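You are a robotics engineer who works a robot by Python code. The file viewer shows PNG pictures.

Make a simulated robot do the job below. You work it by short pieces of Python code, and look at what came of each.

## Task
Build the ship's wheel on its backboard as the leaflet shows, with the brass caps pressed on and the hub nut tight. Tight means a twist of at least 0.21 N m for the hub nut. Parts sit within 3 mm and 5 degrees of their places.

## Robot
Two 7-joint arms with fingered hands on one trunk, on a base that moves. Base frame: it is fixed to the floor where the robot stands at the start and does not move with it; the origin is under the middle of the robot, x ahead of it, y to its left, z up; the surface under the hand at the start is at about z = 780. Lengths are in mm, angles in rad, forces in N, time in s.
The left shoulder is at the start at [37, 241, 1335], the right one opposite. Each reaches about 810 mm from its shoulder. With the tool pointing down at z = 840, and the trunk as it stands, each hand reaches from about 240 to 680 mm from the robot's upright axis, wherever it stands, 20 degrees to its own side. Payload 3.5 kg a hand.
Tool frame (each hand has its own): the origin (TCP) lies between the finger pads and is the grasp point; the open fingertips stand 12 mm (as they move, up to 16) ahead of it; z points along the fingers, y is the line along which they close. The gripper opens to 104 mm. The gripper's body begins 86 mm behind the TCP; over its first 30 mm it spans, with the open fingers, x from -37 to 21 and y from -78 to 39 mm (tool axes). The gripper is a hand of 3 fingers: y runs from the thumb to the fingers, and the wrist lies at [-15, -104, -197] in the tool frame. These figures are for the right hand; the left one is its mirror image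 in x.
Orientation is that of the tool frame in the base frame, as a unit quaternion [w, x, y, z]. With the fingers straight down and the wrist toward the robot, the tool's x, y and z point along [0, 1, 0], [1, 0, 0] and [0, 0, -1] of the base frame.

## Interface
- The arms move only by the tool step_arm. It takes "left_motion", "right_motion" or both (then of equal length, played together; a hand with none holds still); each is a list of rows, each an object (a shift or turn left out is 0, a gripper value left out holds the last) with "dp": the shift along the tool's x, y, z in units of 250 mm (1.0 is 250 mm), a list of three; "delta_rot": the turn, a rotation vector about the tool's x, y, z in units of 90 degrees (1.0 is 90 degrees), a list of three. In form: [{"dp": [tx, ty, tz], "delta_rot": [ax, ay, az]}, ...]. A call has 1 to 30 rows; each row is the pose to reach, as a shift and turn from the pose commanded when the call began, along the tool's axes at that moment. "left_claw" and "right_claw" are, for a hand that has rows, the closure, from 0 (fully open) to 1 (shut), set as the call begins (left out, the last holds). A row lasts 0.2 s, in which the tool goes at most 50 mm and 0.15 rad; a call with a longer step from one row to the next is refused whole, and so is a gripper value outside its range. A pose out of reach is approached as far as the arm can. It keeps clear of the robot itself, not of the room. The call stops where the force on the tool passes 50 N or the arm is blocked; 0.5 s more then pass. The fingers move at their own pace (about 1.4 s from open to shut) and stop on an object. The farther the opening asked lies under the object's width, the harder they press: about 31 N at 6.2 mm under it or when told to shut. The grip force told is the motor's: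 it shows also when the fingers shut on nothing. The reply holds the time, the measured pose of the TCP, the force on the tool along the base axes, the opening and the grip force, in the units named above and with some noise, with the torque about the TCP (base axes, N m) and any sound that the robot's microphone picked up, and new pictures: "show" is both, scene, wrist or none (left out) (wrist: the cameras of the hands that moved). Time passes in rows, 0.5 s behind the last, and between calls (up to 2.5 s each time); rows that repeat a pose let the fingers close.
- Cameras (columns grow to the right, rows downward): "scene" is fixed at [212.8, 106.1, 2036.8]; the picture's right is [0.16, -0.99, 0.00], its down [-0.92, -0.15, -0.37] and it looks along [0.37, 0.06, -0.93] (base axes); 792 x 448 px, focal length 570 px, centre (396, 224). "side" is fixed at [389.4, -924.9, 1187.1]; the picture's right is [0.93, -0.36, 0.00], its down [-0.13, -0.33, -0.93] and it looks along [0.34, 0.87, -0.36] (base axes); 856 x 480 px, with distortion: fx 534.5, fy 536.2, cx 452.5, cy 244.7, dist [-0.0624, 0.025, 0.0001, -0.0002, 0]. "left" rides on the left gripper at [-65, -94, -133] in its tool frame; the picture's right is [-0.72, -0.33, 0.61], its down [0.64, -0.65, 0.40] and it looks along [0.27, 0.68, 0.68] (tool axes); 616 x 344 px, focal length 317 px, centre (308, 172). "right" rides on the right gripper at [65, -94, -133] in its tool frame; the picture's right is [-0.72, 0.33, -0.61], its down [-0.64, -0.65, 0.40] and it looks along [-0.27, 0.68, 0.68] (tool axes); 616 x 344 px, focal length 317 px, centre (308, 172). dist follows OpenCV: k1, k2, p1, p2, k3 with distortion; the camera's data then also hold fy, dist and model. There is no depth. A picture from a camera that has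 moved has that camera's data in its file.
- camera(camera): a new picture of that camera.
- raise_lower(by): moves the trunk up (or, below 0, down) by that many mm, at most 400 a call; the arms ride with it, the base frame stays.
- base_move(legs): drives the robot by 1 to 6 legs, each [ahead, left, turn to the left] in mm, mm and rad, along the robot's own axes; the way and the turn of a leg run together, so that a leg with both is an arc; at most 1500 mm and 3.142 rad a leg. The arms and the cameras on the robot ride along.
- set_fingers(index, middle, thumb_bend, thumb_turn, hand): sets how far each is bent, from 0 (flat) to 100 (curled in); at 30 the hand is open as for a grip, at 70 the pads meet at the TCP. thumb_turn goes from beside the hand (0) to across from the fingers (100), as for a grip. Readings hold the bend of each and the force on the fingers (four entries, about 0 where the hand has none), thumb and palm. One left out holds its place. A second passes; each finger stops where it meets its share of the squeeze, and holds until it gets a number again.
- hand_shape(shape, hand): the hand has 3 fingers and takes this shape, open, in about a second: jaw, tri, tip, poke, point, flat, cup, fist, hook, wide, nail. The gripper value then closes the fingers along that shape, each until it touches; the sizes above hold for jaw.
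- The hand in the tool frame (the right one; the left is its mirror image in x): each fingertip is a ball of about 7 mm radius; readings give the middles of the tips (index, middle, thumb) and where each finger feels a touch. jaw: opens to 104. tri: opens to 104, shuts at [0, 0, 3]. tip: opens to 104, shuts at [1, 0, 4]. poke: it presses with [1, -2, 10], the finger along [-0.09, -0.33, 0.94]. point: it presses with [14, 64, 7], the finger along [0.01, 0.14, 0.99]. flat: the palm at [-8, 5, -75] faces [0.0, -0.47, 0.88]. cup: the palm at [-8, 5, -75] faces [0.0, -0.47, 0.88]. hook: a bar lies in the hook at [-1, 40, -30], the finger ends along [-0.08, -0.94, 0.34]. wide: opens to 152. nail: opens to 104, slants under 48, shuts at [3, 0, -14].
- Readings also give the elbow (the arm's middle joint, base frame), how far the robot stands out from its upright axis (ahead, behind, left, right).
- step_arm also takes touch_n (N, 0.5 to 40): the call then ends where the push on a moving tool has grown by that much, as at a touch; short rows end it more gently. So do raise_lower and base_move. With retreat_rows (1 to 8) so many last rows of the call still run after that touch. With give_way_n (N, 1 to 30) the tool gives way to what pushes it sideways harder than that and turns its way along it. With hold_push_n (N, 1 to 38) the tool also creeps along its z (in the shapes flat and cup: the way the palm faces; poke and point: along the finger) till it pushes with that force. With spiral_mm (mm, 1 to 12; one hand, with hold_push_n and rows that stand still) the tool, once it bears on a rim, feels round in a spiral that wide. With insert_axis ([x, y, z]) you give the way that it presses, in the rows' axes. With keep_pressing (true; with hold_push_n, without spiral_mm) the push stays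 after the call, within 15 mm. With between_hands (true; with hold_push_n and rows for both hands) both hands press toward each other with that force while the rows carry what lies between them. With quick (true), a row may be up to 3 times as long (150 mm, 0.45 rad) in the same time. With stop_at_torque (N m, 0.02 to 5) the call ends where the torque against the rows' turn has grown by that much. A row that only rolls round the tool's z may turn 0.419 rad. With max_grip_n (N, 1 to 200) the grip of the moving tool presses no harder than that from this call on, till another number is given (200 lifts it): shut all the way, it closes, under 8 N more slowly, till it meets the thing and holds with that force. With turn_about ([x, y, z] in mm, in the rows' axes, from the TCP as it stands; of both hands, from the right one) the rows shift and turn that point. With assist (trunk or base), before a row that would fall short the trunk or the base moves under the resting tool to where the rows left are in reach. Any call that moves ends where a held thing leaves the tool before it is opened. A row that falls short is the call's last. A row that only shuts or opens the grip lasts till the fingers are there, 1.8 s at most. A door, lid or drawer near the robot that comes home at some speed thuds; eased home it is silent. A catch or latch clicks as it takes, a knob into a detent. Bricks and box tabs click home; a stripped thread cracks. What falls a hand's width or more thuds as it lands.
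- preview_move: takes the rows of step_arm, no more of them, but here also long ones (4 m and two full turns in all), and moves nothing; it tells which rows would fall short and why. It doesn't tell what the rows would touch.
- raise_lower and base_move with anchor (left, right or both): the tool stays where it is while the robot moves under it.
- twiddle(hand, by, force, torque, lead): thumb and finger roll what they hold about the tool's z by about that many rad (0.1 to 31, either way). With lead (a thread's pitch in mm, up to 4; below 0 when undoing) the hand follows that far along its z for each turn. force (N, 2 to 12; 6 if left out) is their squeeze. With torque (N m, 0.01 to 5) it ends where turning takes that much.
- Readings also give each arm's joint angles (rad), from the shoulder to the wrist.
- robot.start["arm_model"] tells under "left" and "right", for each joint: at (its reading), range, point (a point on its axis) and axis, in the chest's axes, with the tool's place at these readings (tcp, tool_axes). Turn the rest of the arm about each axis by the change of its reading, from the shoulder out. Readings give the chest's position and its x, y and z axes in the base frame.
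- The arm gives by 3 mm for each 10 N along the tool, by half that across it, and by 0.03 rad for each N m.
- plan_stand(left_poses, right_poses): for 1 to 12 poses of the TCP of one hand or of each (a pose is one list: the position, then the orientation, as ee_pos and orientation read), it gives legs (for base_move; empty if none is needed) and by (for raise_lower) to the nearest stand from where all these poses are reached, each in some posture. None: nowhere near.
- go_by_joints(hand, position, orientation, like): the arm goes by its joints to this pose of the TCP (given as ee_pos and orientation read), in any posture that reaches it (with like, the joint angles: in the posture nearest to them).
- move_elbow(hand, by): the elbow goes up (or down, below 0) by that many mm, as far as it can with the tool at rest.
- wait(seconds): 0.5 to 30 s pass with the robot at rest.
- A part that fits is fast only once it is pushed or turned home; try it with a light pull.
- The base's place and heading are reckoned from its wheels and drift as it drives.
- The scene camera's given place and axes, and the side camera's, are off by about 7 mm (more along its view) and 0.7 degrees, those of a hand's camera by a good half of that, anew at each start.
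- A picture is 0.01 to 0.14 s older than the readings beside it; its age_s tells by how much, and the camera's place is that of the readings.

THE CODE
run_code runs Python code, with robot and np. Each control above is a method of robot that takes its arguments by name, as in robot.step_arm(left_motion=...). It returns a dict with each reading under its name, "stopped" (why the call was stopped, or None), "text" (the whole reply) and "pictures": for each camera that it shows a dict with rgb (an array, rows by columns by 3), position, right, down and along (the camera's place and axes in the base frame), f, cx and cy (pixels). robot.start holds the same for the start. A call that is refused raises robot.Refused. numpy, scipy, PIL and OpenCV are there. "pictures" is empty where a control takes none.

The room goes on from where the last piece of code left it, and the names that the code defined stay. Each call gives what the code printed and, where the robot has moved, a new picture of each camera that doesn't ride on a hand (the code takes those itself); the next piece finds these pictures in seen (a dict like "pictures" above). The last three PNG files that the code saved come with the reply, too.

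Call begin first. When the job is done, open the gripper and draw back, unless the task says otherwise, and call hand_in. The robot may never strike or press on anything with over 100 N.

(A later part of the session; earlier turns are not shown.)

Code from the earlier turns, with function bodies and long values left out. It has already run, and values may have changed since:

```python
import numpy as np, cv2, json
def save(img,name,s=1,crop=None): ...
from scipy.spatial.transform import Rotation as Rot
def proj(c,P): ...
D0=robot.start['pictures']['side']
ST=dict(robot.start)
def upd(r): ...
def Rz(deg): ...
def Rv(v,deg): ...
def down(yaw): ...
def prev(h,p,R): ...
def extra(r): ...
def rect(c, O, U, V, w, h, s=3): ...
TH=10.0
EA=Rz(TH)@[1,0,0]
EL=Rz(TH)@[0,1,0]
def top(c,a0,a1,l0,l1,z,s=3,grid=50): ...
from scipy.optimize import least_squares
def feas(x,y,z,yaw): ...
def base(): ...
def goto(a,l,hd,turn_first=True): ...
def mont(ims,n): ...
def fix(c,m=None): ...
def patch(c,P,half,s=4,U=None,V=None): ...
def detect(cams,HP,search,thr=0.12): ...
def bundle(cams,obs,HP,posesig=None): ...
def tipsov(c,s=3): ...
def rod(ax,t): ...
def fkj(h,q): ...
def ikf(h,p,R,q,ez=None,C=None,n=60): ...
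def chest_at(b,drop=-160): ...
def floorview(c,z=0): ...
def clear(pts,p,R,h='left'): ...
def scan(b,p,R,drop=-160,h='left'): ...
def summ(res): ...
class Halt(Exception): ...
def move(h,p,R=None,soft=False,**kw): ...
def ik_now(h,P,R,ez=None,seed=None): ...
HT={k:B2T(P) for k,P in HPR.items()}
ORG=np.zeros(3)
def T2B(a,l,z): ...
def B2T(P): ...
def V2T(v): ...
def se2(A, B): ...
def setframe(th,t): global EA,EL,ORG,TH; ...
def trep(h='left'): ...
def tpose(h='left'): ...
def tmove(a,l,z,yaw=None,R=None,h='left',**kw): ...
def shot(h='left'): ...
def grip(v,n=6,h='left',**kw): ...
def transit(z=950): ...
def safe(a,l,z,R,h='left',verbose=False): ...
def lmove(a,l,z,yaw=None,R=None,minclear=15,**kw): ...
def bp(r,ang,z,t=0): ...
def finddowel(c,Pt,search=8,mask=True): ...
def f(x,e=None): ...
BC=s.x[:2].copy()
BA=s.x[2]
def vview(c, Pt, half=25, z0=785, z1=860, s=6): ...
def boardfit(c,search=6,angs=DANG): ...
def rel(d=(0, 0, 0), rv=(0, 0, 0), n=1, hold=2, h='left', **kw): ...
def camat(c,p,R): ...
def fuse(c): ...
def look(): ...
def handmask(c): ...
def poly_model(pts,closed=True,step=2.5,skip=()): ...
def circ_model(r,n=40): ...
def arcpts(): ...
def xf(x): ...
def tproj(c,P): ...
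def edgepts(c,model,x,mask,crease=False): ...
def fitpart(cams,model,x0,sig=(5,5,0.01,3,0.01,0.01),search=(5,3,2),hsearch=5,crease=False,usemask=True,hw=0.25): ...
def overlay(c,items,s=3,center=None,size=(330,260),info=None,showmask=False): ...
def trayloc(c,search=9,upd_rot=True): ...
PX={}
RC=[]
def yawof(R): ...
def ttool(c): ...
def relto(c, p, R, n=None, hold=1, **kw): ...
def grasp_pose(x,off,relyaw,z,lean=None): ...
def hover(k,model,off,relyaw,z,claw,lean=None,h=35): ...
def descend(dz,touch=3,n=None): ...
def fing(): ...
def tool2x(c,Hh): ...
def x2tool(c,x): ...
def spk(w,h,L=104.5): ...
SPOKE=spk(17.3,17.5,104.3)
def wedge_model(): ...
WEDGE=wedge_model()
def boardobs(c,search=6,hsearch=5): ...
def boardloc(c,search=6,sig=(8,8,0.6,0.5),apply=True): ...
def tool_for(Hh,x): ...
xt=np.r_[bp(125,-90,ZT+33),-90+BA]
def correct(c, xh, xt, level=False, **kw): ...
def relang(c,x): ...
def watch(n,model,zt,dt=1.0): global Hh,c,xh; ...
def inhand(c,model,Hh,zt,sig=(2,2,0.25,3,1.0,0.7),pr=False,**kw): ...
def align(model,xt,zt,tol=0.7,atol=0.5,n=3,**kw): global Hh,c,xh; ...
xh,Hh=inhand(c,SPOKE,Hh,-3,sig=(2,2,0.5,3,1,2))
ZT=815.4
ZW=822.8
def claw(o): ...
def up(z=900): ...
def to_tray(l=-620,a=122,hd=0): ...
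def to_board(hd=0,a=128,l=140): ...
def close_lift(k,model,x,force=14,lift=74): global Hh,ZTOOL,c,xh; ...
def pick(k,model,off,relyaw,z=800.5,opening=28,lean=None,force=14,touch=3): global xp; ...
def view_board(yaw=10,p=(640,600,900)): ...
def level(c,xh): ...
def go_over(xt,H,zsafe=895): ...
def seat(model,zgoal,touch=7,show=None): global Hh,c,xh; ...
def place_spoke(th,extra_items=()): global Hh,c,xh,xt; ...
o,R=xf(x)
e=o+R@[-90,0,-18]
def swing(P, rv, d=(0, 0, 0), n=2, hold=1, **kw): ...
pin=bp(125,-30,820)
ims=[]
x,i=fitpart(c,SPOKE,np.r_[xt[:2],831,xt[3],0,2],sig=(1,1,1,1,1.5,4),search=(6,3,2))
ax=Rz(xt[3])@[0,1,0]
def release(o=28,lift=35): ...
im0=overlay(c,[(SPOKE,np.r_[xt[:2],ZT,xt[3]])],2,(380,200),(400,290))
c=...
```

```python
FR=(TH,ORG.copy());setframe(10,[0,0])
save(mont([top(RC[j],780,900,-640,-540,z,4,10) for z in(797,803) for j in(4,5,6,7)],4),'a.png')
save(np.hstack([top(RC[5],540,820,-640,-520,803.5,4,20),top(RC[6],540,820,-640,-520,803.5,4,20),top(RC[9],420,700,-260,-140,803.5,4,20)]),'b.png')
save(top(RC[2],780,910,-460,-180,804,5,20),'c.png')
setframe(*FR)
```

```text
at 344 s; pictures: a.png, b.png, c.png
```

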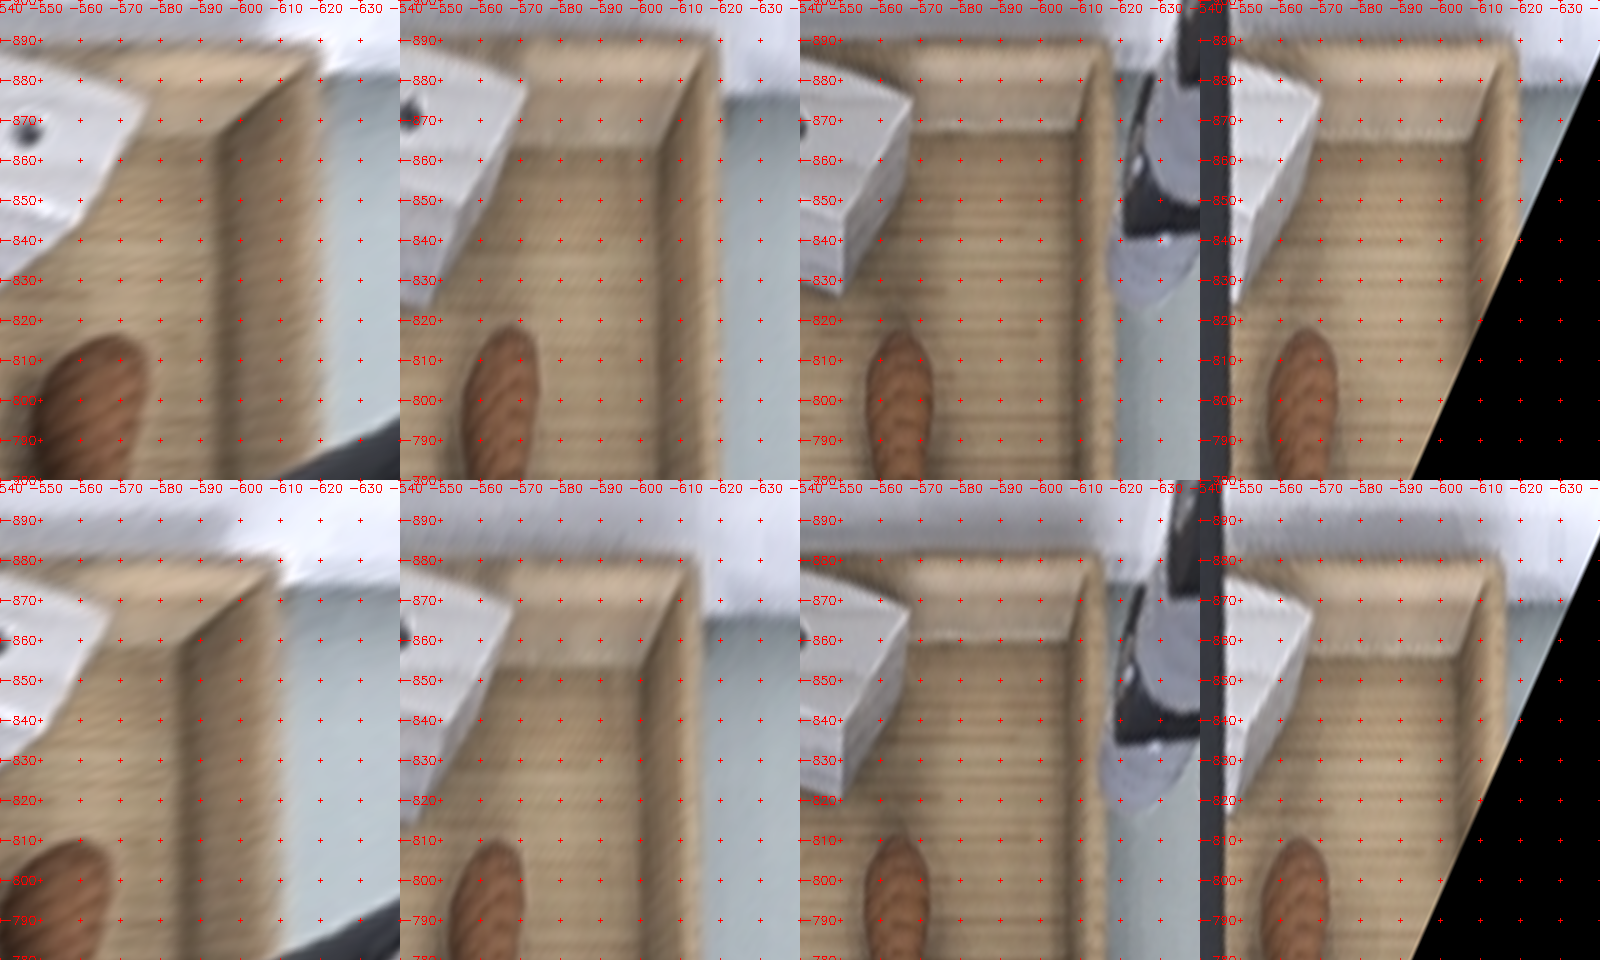

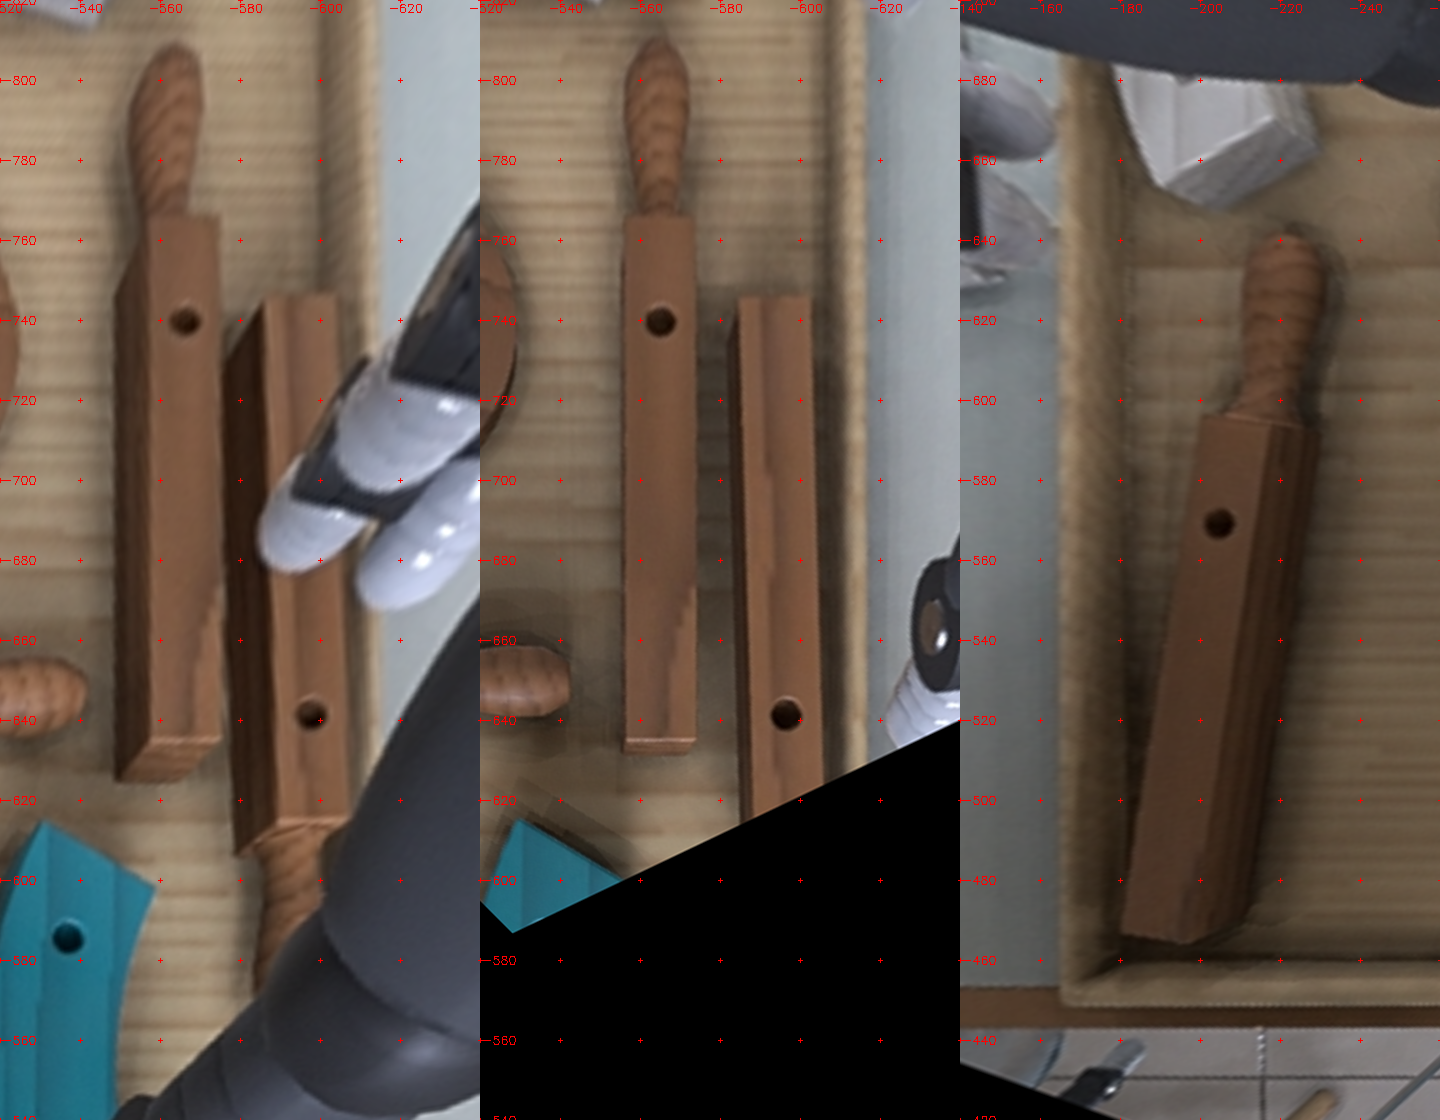

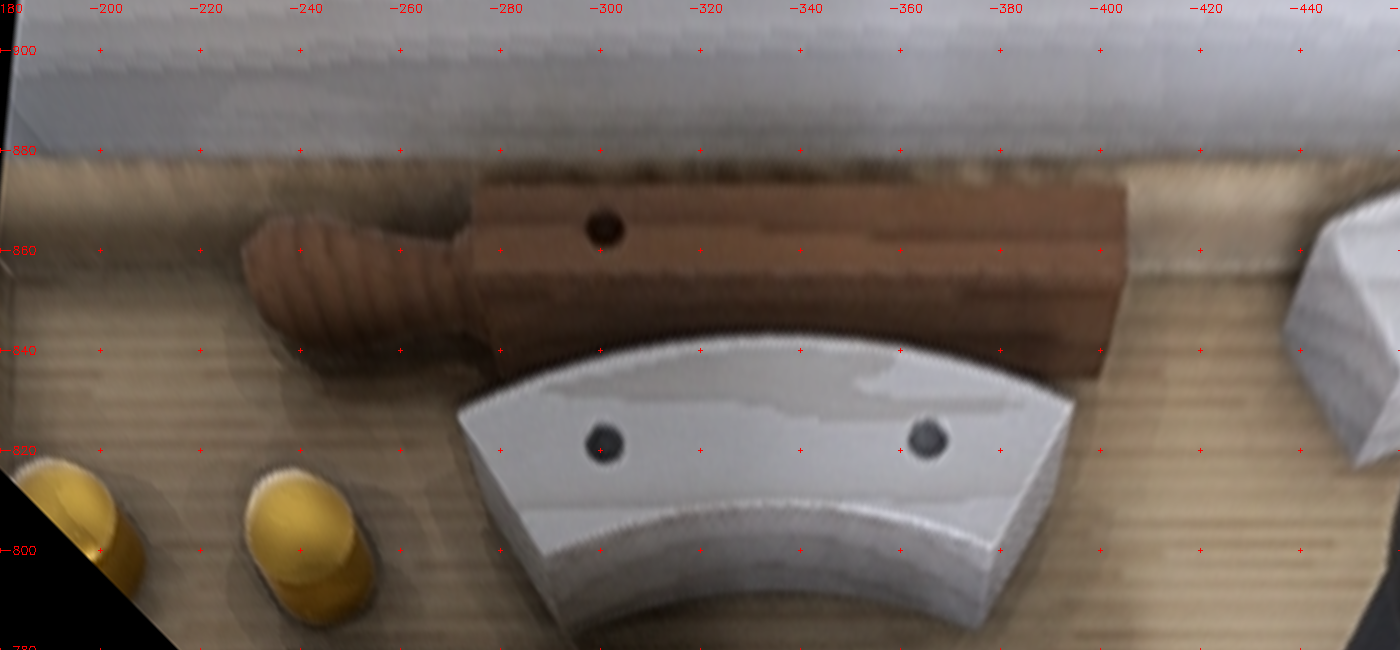

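```python
for rg in(98,75):
  for lean in(0,15,25):
    for tilt in(0,10):
      out=[]
      for b,dr in[((128,140,0),-160),((128,140,-15),-160),((128,140,-15),-240)]:
        R=Rv([np.cos(np.radians(-60)),np.sin(np.radians(-60)),0],lean)@down(-60)
        R=Rv([np.cos(np.radians(30)),np.sin(np.radians(30)),0],-tilt)@R
        out.append(summ(scan(b,bp(rg,30,812),R,dr)))
      print(rg,lean,tilt,(R@[15,-104,-197]).round(),out)
```

```text
98 0 0 [-39.  98. 197.] ['-', '-', '-']
98 0 10 [-55. 126. 176.] ['-', '-', '-']
98 15 0 [-84.  72. 194.] ['-', 'ez1075 m0.57 q4=0.6 lwall26 (worst lwall26)', 'ez1044 m0.76 q4=1.0 lwall25 (worst lwall25)']
98 15 10 [-100.  100.  173.] ['-', '-', 'ez994 m0.73 q4=0.9 lwall-1 (worst lwall-2)']
98 25 0 [-112.   55.  185.] ['ez1075 m0.55 q4=0.6 lwall42 (worst lwall42)', 'ez1025 m0.91 q4=0.9 lwall42 (worst lwall42)', 'ez994 m0.95 q4=1.2 lwall42 (worst lwall42)']
98 25 10 [-128.   82.  164.] ['ez1075 m0.02 q4=0.1 lwall16 (worst lwall16)', 'ez1025 m0.77 q4=0.8 lwall16 (worst lwall16)', 'ez994 m0.85 q4=1.1 lwall16 (worst lwall16)']
75 0 0 [-39.  98. 197.] ['-', '-', 'ez1044 m0.62 q4=0.7 lwall11 (worst lwall11)']
75 0 10 [-55. 126. 176.] ['-', '-', 'ez1044 m0.35 q4=0.5 lwall-16 (worst lwall-16)']
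75 15 0 [-84.  72. 194.] ['ez1075 m0.41 q4=0.4 lwall37 (worst lwall37)', 'ez1075 m0.85 q4=0.9 lwall37 (worst lwall37)', 'ez1044 m0.80 q4=1.2 lwall37 (worst lwall37)']
75 15 10 [-100.  100.  173.] ['-', 'ez1025 m0.69 q4=0.7 lwall9 (worst lwall9)', 'ez994 m0.81 q4=1.1 lwall9 (worst lwall9)']
75 25 0 [-112.   55.  185.] ['ez1025 m0.84 q4=0.9 lwall54 (worst lwall54)', 'ez1025 m1.00 q4=1.1 lwall54 (worst lwall54)', 'ez1094 m0.47 q4=1.4 lwall54 (worst lwall54)']
75 25 10 [-128.   82.  164.] ['ez1025 m0.72 q4=0.8 lwall27 (worst lwall27)', 'ez1025 m0.98 q4=1.0 lwall27 (worst lwall27)', 'ez1044 m0.07 q4=1.3 lwall27 (worst lwall27)']
at 344 s; pictures: none, as the robot has not moved
```

```python
to_tray(-400)
lmove(600,-200,890,-20,hold=2);c=look();trayloc(c)
p,R=grasp_pose(PX['S4'],(-45,0),-90,799.8,(0,18,0));print(p,safe(*p,R))
lmove(560,-215,890,-70)
lmove(p[0]+15,p[1]+30,880,R=R,claw=claw(24),hold=2);c=look()
x,i=fitpart(c,SPOKE,PX['S4'][:4],sig=(3,3,0.01,1.5,0.01,0.01),search=(5,3,2));print(x,i['ne'],i['nh'],i['rms'])
save(overlay(c,[(SPOKE,x)],2,showmask=True),'a.png');trep()
```

```text
base [ 117.44 -404.25    0.54] None 
trayloc ['W1a', 'W1b', 'nut'] shift [-10.73   1.36] dth -0.05 res 1.21
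[ 524.56 -197.43  799.8 ] (True, 'table', 64, array([ 1.12,  1.18, -1.51,  2.06,  1.55, -0.62, -1.16]))
[ 567.95 -204.75  802.99   -8.91    0.      0.  ] 177 1 0.13402577047989253
p [ 537.86 -167.39  880.7 ] yaw -98.3 z [ 0.31 -0.05 -0.95] F [-0.69  0.13  0.  ] T [-0.   -0.01 -0.01] open 22.4 grip 0.0 elb [ 296.  121. 1111.]
at 355 s; pictures: scene, side, a.png
```

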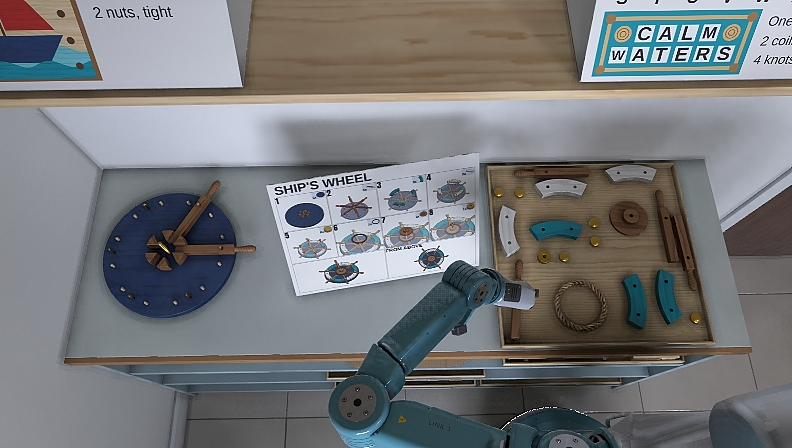

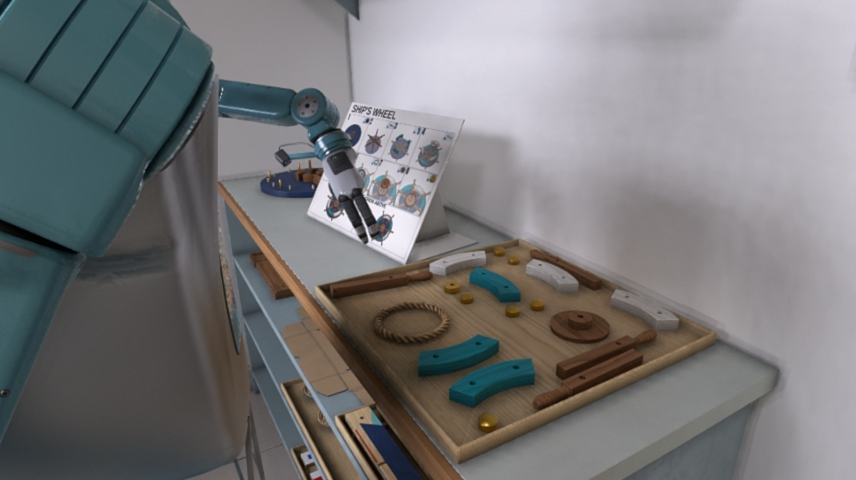

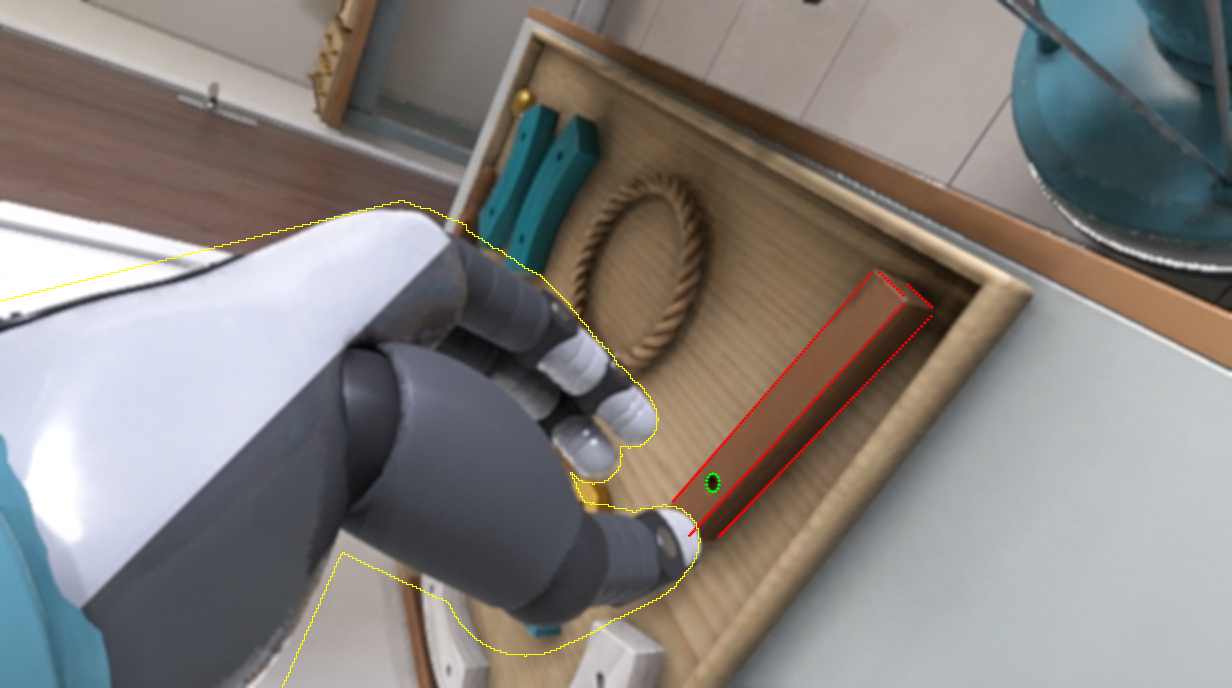

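```python
PX['S4']=x
pick('S4',SPOKE,(-45,0),-90,799.8,opening=24,lean=(0,18,0))
```

```text
fit S4 [ 567.47 -205.37  802.99   -9.04] d [-0.49 -0.62  0.   -0.13] 146 0 0.16
TOUCH
p [ 524.6  -196.19  800.  ] yaw -99.3 z [ 0.3  -0.04 -0.95] F [-0.17  0.74  1.  ] T [-0.05  0.02  0.01] open 23.9 grip 0.0 elb [ 307.  103. 1074.]
tips [[-5.5, 19.2, 3.2], [11.2, 18.7, 4.7], [0.0, -19.6, 3.1]] ff [0.8, 0.0, 0.0, 0.0, 0.0, 0.0] open 23.9 grip 0.0
[[-9.8, 20.2, 13.1], None, None]
Traceback (most recent call last):
  File "code54", line 3, in <module>
    pick('S4',SPOKE,(-45,0),-90,799.8,opening=24,lean=(0,18,0))
    ~~~~^^^^^^^^^^^^^^^^^^^^^^^^^^^^^^^^^^^^^^^^^^^^^^^^^^^^^^^
  File "code46", line 16, in pick
    fing();print(ST.get('left_touch'));c0=look();save(overlay(c0,[(model,xp)],3,(360,200),(330,260)),'a.png');raise Halt('touch on the way down')
                                                                                                              ^^^^^^^^^^^^^^^^^^^^^^^^^^^^^^^^^^^
Halt: touch on the way down
at 359 s; pictures: scene, side, a.png
```

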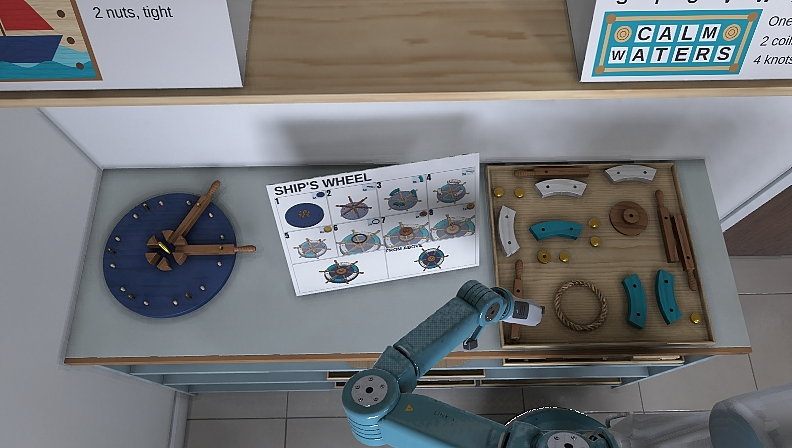

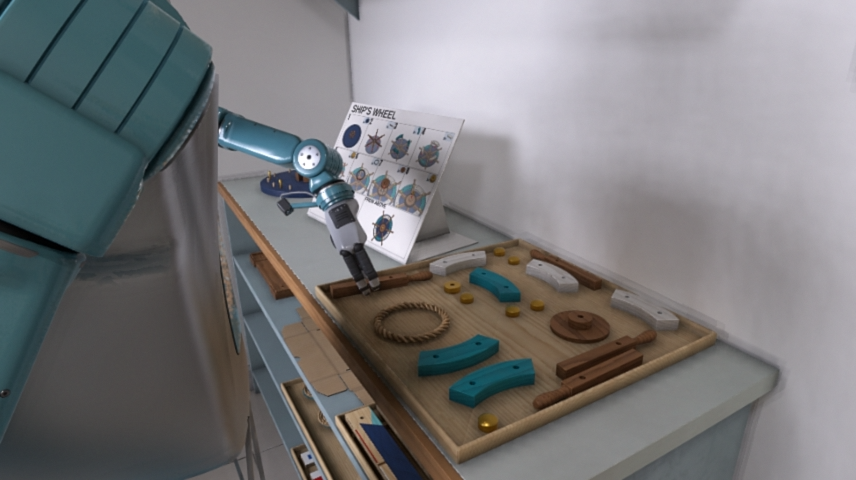

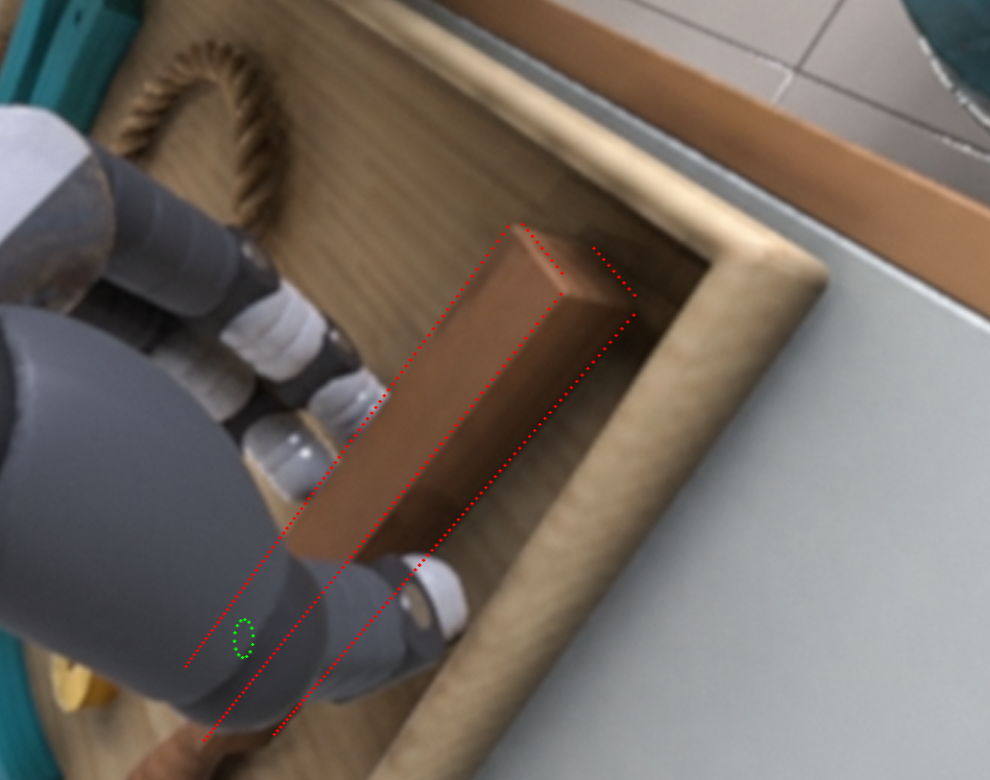

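```python
rel((0,0,1.2));close_lift('S4',SPOKE,xp,force=16)
```

```text
tips [[-6.0, 12.8, 4.6], [10.5, 12.3, 3.8], [-0.1, -14.9, 2.6]] ff [9.9, 5.6, 0.0, 0.0, 15.5, 0.0] open 12.9 grip 15.8
gripped [ 571.76 -204.66  803.07   -9.96    0.17    1.04] 79 0.18
inhand [ 568.31 -204.15  876.49  -10.25    0.25    2.17] ne 80 nh 0 rms 0.34
tips [[-6.0, 12.8, 4.6], [10.5, 12.3, 3.8], [-0.1, -14.9, 2.6]] ff [10.0, 5.5, 0.0, 0.0, 15.6, 0.0] open 12.8 grip 15.7
rel [43.18 -0.9  13.3  88.97 -0.49 20.08]
at 365 s; pictures: scene, side, a.png
```

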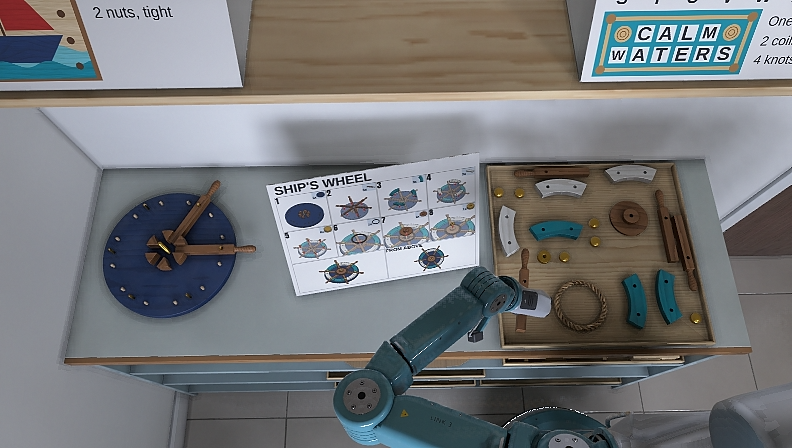

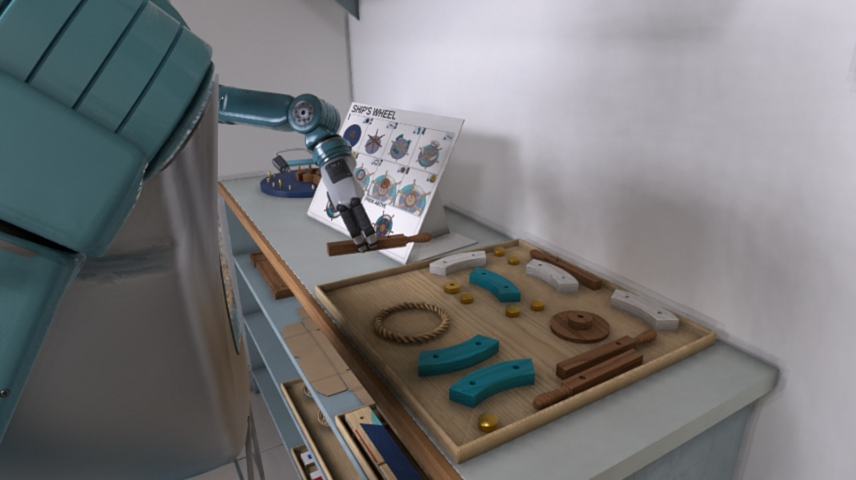

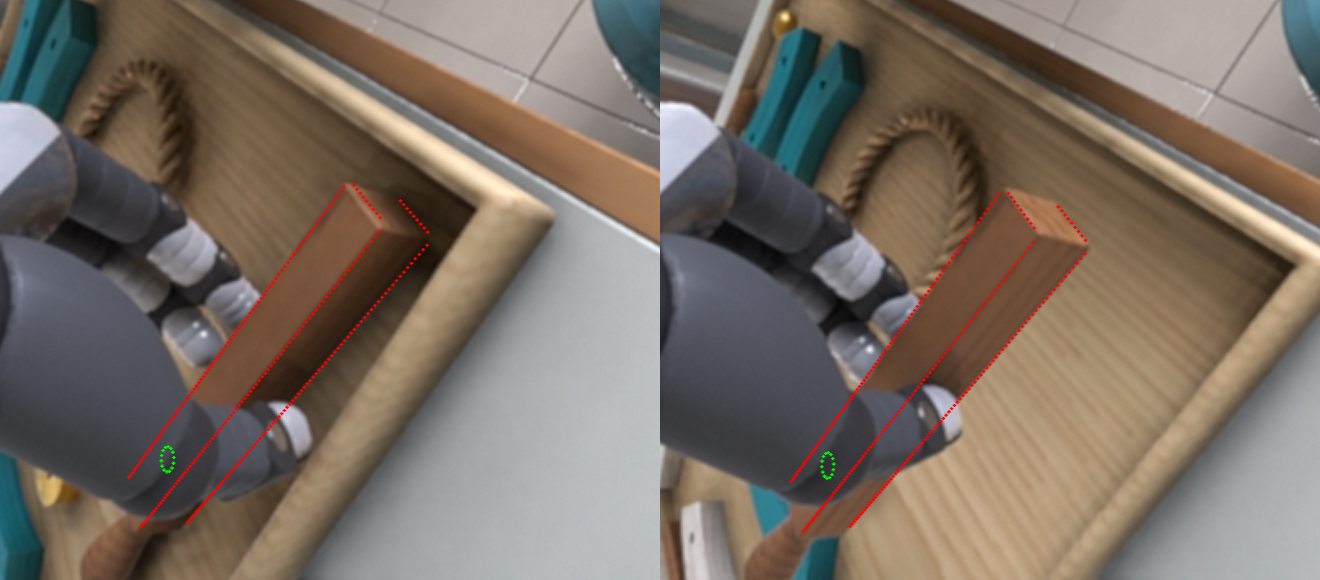

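```python
def fixedcam(raw,m,rgb=None):
    # raw camera given in the start frame; corrected, and expressed in the present odometry frame
    d={k:raw[k] for k in raw if k!='raw'};M=Rz(-10)
    p=M@raw['position'];R=M@np.array([raw['right'],raw['down'],raw['along']]).T;U,_,Vt=np.linalg.svd(R);R=U@Vt
    p=p+R@m[:3];R=R@Rot.from_rotvec(m[3:6]).as_matrix()
    d['position']=T2B(*p);d['right'],d['down'],d['along']=(Rz(TH)@R).T
    d['mask']=np.zeros(raw['rgb'].shape[:2],np.uint8)
    if rgb is not None: d['rgb']=rgb
    return d
import inspect
def findhole_any(c,P,rad=3.7,search=10):
    # as findhole, for the fixed cameras
    s=3;half=search+8;im=patch(c,P,half,s);g=np.log(im.astype(np.float32).mean(2)+12)
    r=cv2.GaussianBlur(g,(0,0),5*s)-cv2.GaussianBlur(g,(0,0),1.8*s)
    Y,X=np.mgrid[:g.shape[0],:g.shape[1]]/s-half;r[np.hypot(X,Y)>search]=-9
    y,x=np.unravel_index(r.argmax(),r.shape);return proj(c,np.array(P)-EL*X[y,x]-EA*Y[y,x])[0],r[y,x]
SIDE_PTS=dict(S4=(303,172),W3b=(463,126),W3a=(550,105),T1a=(584,160),T1b=(651,200),S2=(721,178),W1a=(747,135),W1b=(823,172),S1=(802,121),W2a=(1009,230),W2b=(1108,278),hub=(871,289),S3=(699,330),T2a=(563,371),T2b=(436,410),T3a=(677,442),T3b=(545,489),S5=(984,370),S6=(876,472),nut=(487,194))
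def refine_dark(rgb,uv,rad=4):
    g=rgb.astype(np.float32).mean(2);g=cv2.resize(g[int(uv[1])-8:int(uv[1])+9,int(uv[0])-8:int(uv[0])+9],None,fx=8,fy=8,interpolation=cv2.INTER_CUBIC)
    g=cv2.GaussianBlur(g,(0,0),6);Y,X=np.mgrid[:136,:136];X=(X+.5)/8-.5+int(uv[0])-8;Y=(Y+.5)/8-.5+int(uv[1])-8
    g[np.hypot(X-uv[0],Y-uv[1])>1.6]=999;j=np.unravel_index(g.argmin(),g.shape);return np.array([X[j],Y[j]])
UV=np.array([refine_dark(D0['rgb'],((u+.5)/3-.5+290,(v+.5)/3-.5+220)) for u,v in SIDE_PTS.values()]);PP=np.array([HT[k] for k in SIDE_PTS])
s=least_squares(lambda m:np.r_[((tproj(fixedcam(D0,m),PP)-UV)/0.3).ravel(),m[:3]/8,m[3:]/0.012],np.zeros(6),loss='soft_l1');M_SIDE=s.x
print(M_SIDE[:3],np.degrees(M_SIDE[3:]),np.abs(s.fun[:-6]*0.3).mean(),np.abs(s.fun[:-6]*0.3).max())
def side(): return fixedcam(D0,M_SIDE,robot.camera(camera='side')['pictures']['side']['rgb'])
d=side();c=look()
P=np.array(tool2x(c,Hh)[:3]);o,R=xf(tool2x(c,Hh));u=Rz(TH)@R[:,0];u[2]=0;u/=np.linalg.norm(u)
O=T2B(*(o-R[:,1]*9))-u*125+[0,0,20];im=rect(d,O,u,[0,0,-1],220,60,6).copy()
for z in(0,-18): cv2.line(im,(0,int((20-z)*6)),(1320,int((20-z)*6)),(255,0,0),1)
for xx in(-104.3,0,26): cv2.line(im,(int((125+xx)*6),0),(int((125+xx)*6),360),(255,0,0),1)
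save(im,'a.png')
```

```text
[ 2.26  1.78 -6.89] [-0.06  0.1   0.3 ] 0.19090479242301725 0.6907587029551223
at 365 s; pictures: a.png
```

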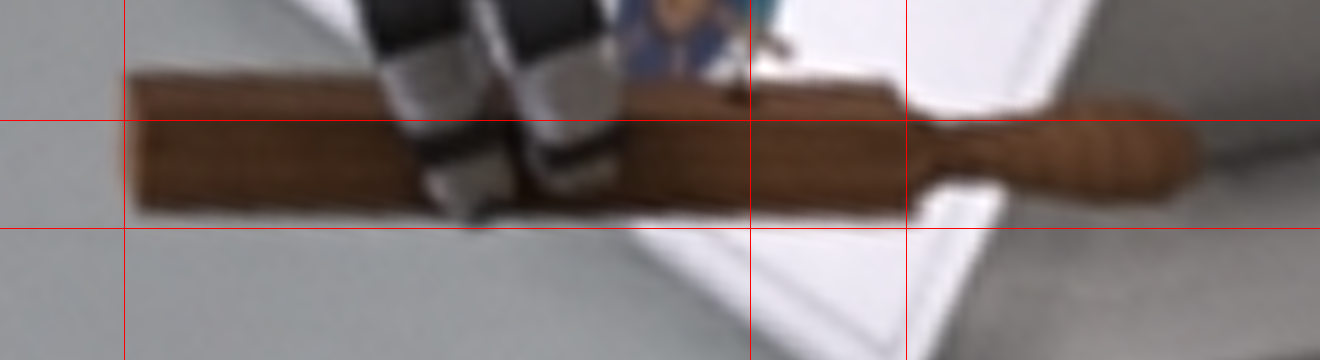

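```python
def inhand2(c,d,model,Hh):
    x0=tool2x(c,Hh);x0[4]=0;x0[5]=0
    x,i=fitpart([c,d],model,x0,sig=(2,2,1.5,3,0.7,2),search=(6,4,2));print('two views',x,[len(t[1]) for t in i['data']],round(i['rms'],2));return x,x2tool(c,x)
def inhand(c,model,Hh,zt=None,sig=(2,2,0.25,3,0.7,0.4),**kw):
    # height and tilt in the hand are held near the reference HREF
    x0=tool2x(c,Hh);xr=tool2x(c,HREF);x0[[2,4,5]]=xr[[2,4,5]]
    x,i=fitpart(c,model,x0,sig=sig,search=(9,5,3,2),**kw);print('inhand',x,'ne',i['ne'],'nh',i['nh'],'rms %.2f'%i['rms'])
    return x,x2tool(c,x)
xh,Hh=inhand2(c,d,SPOKE,Hh);HREF=Hh;ZTOOL=Hh[0][2];print(relang(c,xh))
xh,Hh=inhand(c,SPOKE,Hh)
up(930);b=base();lmove(545,b[1]+270,950,R=Rz(98)@tpose()[1]);Rcarry=tpose()[1]
goto(126,135,-15,turn_first=False);trep();print(B2T(ST['right_ee_pos']))
lmove(630,610,905,R=Rcarry,hold=2);c=look();boardloc(c,14);c=look();boardloc(c,4);xh,Hh=inhand(c,SPOKE,Hh)
xt=np.r_[bp(125,30,ZT+33),30+BA];p,R=tool_for(Hh,xt);print(p,safe(*p,R),safe(p[0],p[1],p[2]-33,R),base())
save(overlay(c,[(SPOKE,xh),(WEDGE,np.r_[BC,ZW,BA])],2),'a.png')
```

```text
two views [ 568.97 -203.75  876.94   -9.39   -0.66    0.99] [81, 165] 0.51
[43.88 -1.41 13.06 89.88 -1.11 18.91]
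inhand [ 568.44 -203.65  877.01   -9.85   -0.52    1.61] ne 80 nh 0 rms 0.30
Traceback (most recent call last):
  File "code57", line 12, in <module>
    up(930);b=base();lmove(545,b[1]+270,950,R=Rz(98)@tpose()[1]);Rcarry=tpose()[1]
                     ~~~~~^^^^^^^^^^^^^^^^^^^^^^^^^^^^^^^^^^^^^^
  File "code28", line 12, in lmove
    if not ok or d<minclear: raise Halt(f'unsafe {ok} {k} {d} {q}')
                             ^^^^^^^^^^^^^^^^^^^^^^^^^^^^^^^^^^^^^^
Halt: unsafe False leaf 156 [ 1.12  1.   -1.05  2.49  0.65 -1.87  1.04]
at 366 s; pictures: scene, side
```

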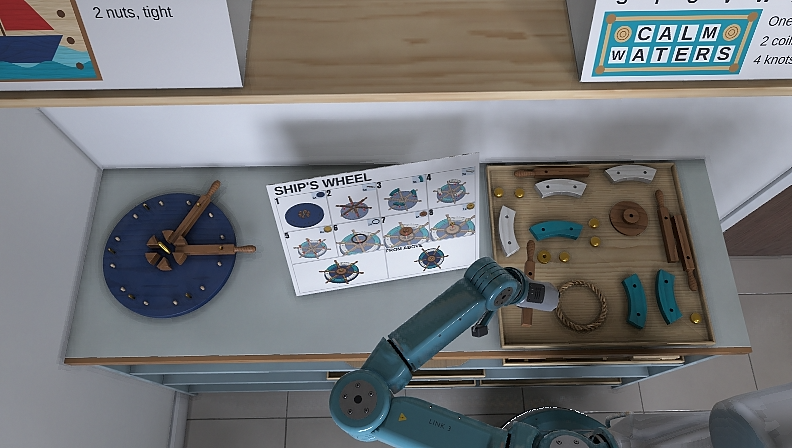

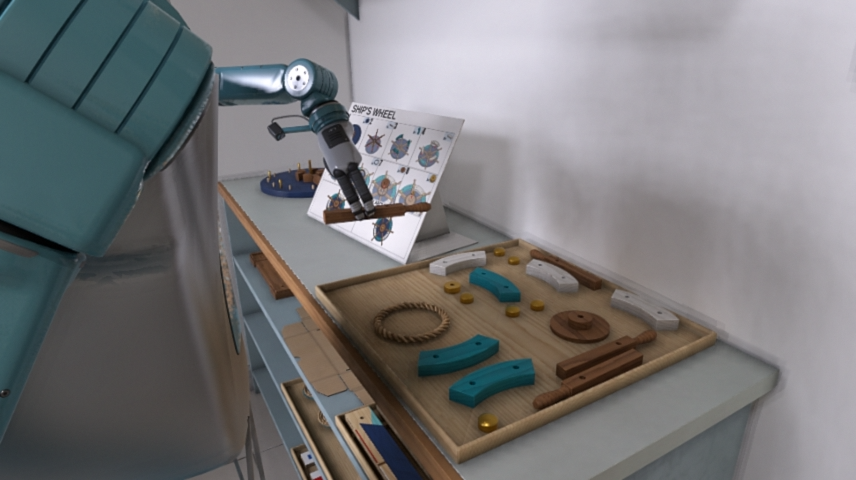

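```python
transit();Rcarry=down(-10)@Rot.from_rotvec(np.radians([0,18,0])).as_matrix()
goto(126,135,-15,turn_first=False);trep();print(B2T(ST['right_ee_pos']))
lmove(630,610,905,R=Rcarry,hold=2);c=look();boardloc(c,14);c=look();boardloc(c,4);xh,Hh=inhand(c,SPOKE,Hh)
xt=np.r_[bp(125,30,ZT+33),30+BA];p,R=tool_for(Hh,xt);print(p,safe(*p,R),safe(p[0],p[1],p[2]-33,R),base())
save(overlay(c,[(SPOKE,xh),(WEDGE,np.r_[BC,ZW,BA])],2),'a.png')
```

```text
base [131.74 138.73 -14.94] None 
p [610.65 285.29 949.2 ] yaw -15.4 z [ 0.01 -0.   -1.  ] F [-0.68 -0.38  0.  ] T [-0.02  0.04 -0.01] open 12.6 grip 16.4 elb [ 441.  597. 1118.]
[ 140.26 -180.23  462.8 ]
boardloc [105, 195, 225, 255, 285, 315] y [ 2.05  0.79 -1.18  0.23] res [0.1 0.1 0.2 0.2 0.2 0. ]
boardloc [105, 195, 225, 255, 285, 315, 345] y [ 0.04 -0.03 -1.21 -0.02] res [0.1 0.1 0.2 0.2 0.2 0.1 0.2]
inhand [633.98 652.87 907.01  79.02  -0.91   2.61] ne 83 nh 0 rms 0.27
[745.23 625.5  845.08] (True, 'lwall', 50, array([-0.93,  2.17, -0.31,  1.11,  0.92,  0.78,  0.54])) (True, 'lwall', 50, array([-1.1 ,  2.12, -0.14,  1.03,  0.9 ,  0.76,  0.53])) [128.01 139.86 -15.15]
at 376 s; pictures: scene, side, a.png
```

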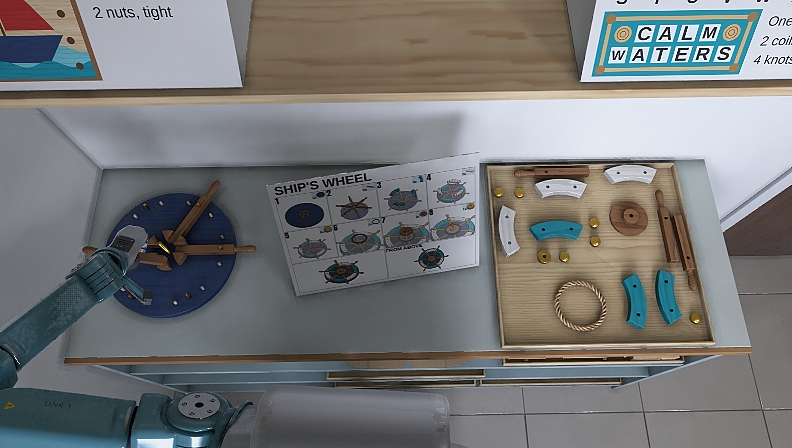

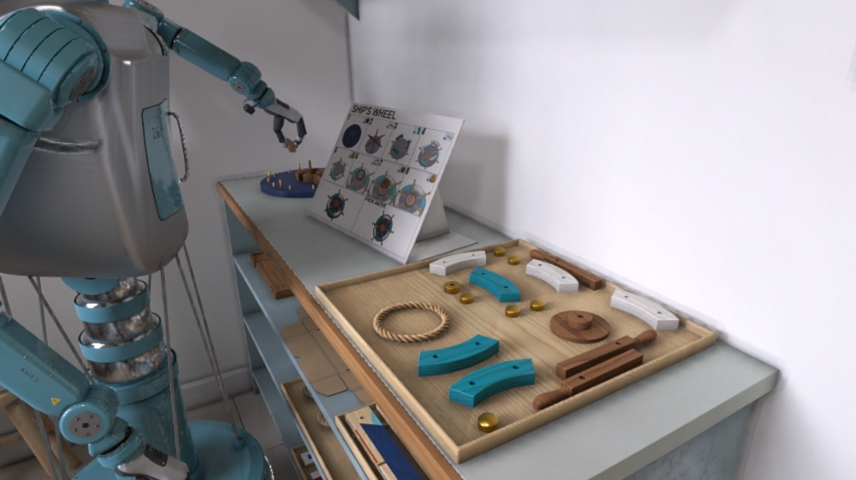

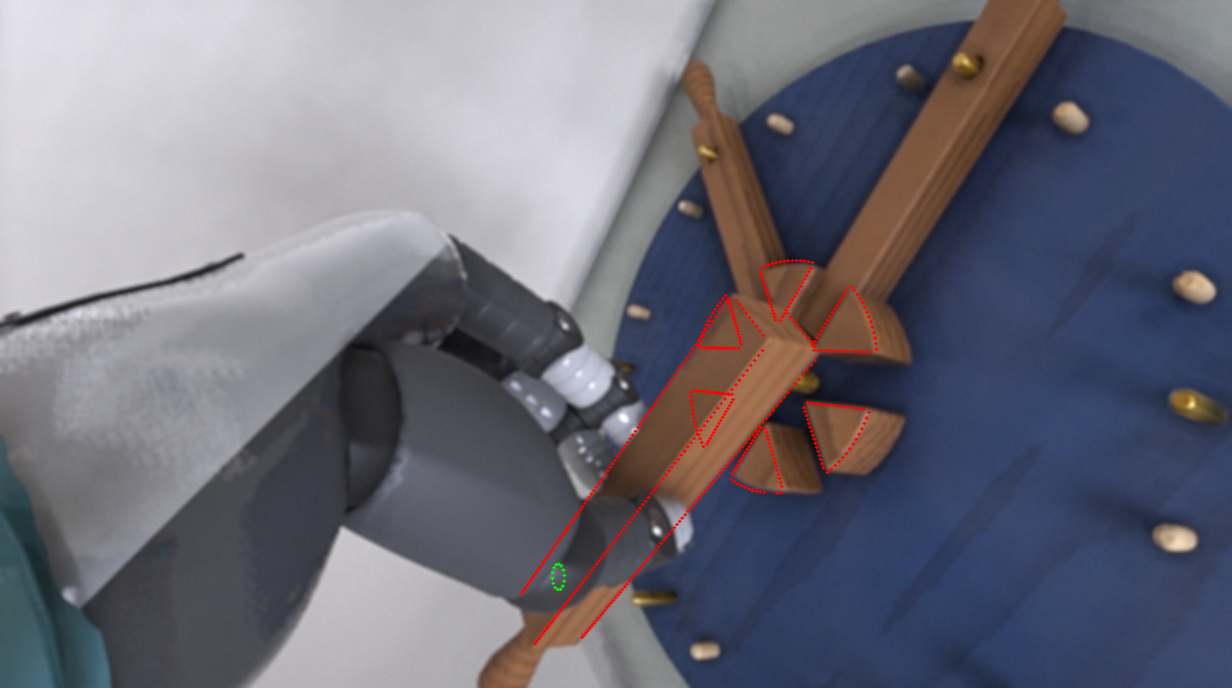

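```python
print(ST['left_joint angles']);trep()
r=upd(robot.move_elbow(hand='left',by=-120));print(ST['left_joint angles'],extra(r));trep()
Hh=tuple(HREF) ; xh,Hh=inhand(look(),SPOKE,Hh,sig=(2,2,0.1,3,0.1,0.05))
p,R=tool_for(Hh,xt);print(prev('left',T2B(p[0],p[1],895),Rz(TH)@R)[:200])
go_over(xt,Hh);trep();print(ST['left_joint angles'])
c=look();boardloc(c,4);xh,Hh=inhand(c,SPOKE,Hh);x2,_=inhand(c,SPOKE,Hh,sig=(2,2,0.1,3,0.1,0.05));d=side()
save(overlay(c,[(SPOKE,x2),(WEDGE,np.r_[BC,ZW,BA])],3,(400,190),(400,300)),'a.png')
uv=tproj(d,xh[:3])[0];save(d,'b.png',8,(int(uv[0])-60,int(uv[1])-30,int(uv[0])+40,int(uv[1])+30))
```

```text
[0.859, 1.96, -1.248, 2.054, 0.798, -0.532, 0.737]
p [627.68 608.2  904.  ] yaw -10.3 z [ 0.06  0.31 -0.95] F [ 0.72  0.07 -0.8 ] T [ 0.04 -0.02  0.  ] open 12.6 grip 15.6 elb [ 290.  646. 1247.]
[2.026, 1.995, -2.032, 2.056, 0.909, -0.901, 0.262] 
p [628.93 608.38 904.5 ] yaw -10.3 z [ 0.06  0.31 -0.95] F [ 0.01 -0.51  0.1 ] T [-0.01  0.01  0.01] open 12.6 grip 15.8 elb [ 251.  655. 1128.]
inhand [634.47 654.58 906.22  80.44  -1.05   0.92] ne 85 nh 0 rms 0.55
every row is in reach
left fingertips at the last pose, as now bent (base frame): [[616.0, 737.0, 890.0], [629.0, 746.0, 896.0], [602.0, 760.0, 894.0]]
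p [743.42 625.8  845.5 ] yaw -60.9 z [ 0.28  0.18 -0.94] F [-0.35 -0.24 -0.1 ] T [ 0.01 -0.02 -0.01] open 12.6 grip 16.5 elb [ 411.  622. 1160.]
[1.744, 1.415, -2.149, 1.058, 2.646, -0.733, -1.845]
boardloc [45] y [-0.52  0.23 -0.    0.  ] res [0.]
inhand [781.44 649.17 847.73  28.8    0.21   1.53] ne 86 nh 0 rms 0.19
inhand [782.06 649.57 847.78  30.08   0.1   -0.16] ne 87 nh 0 rms 0.51
at 382 s; pictures: scene, side, a.png, b.png
```

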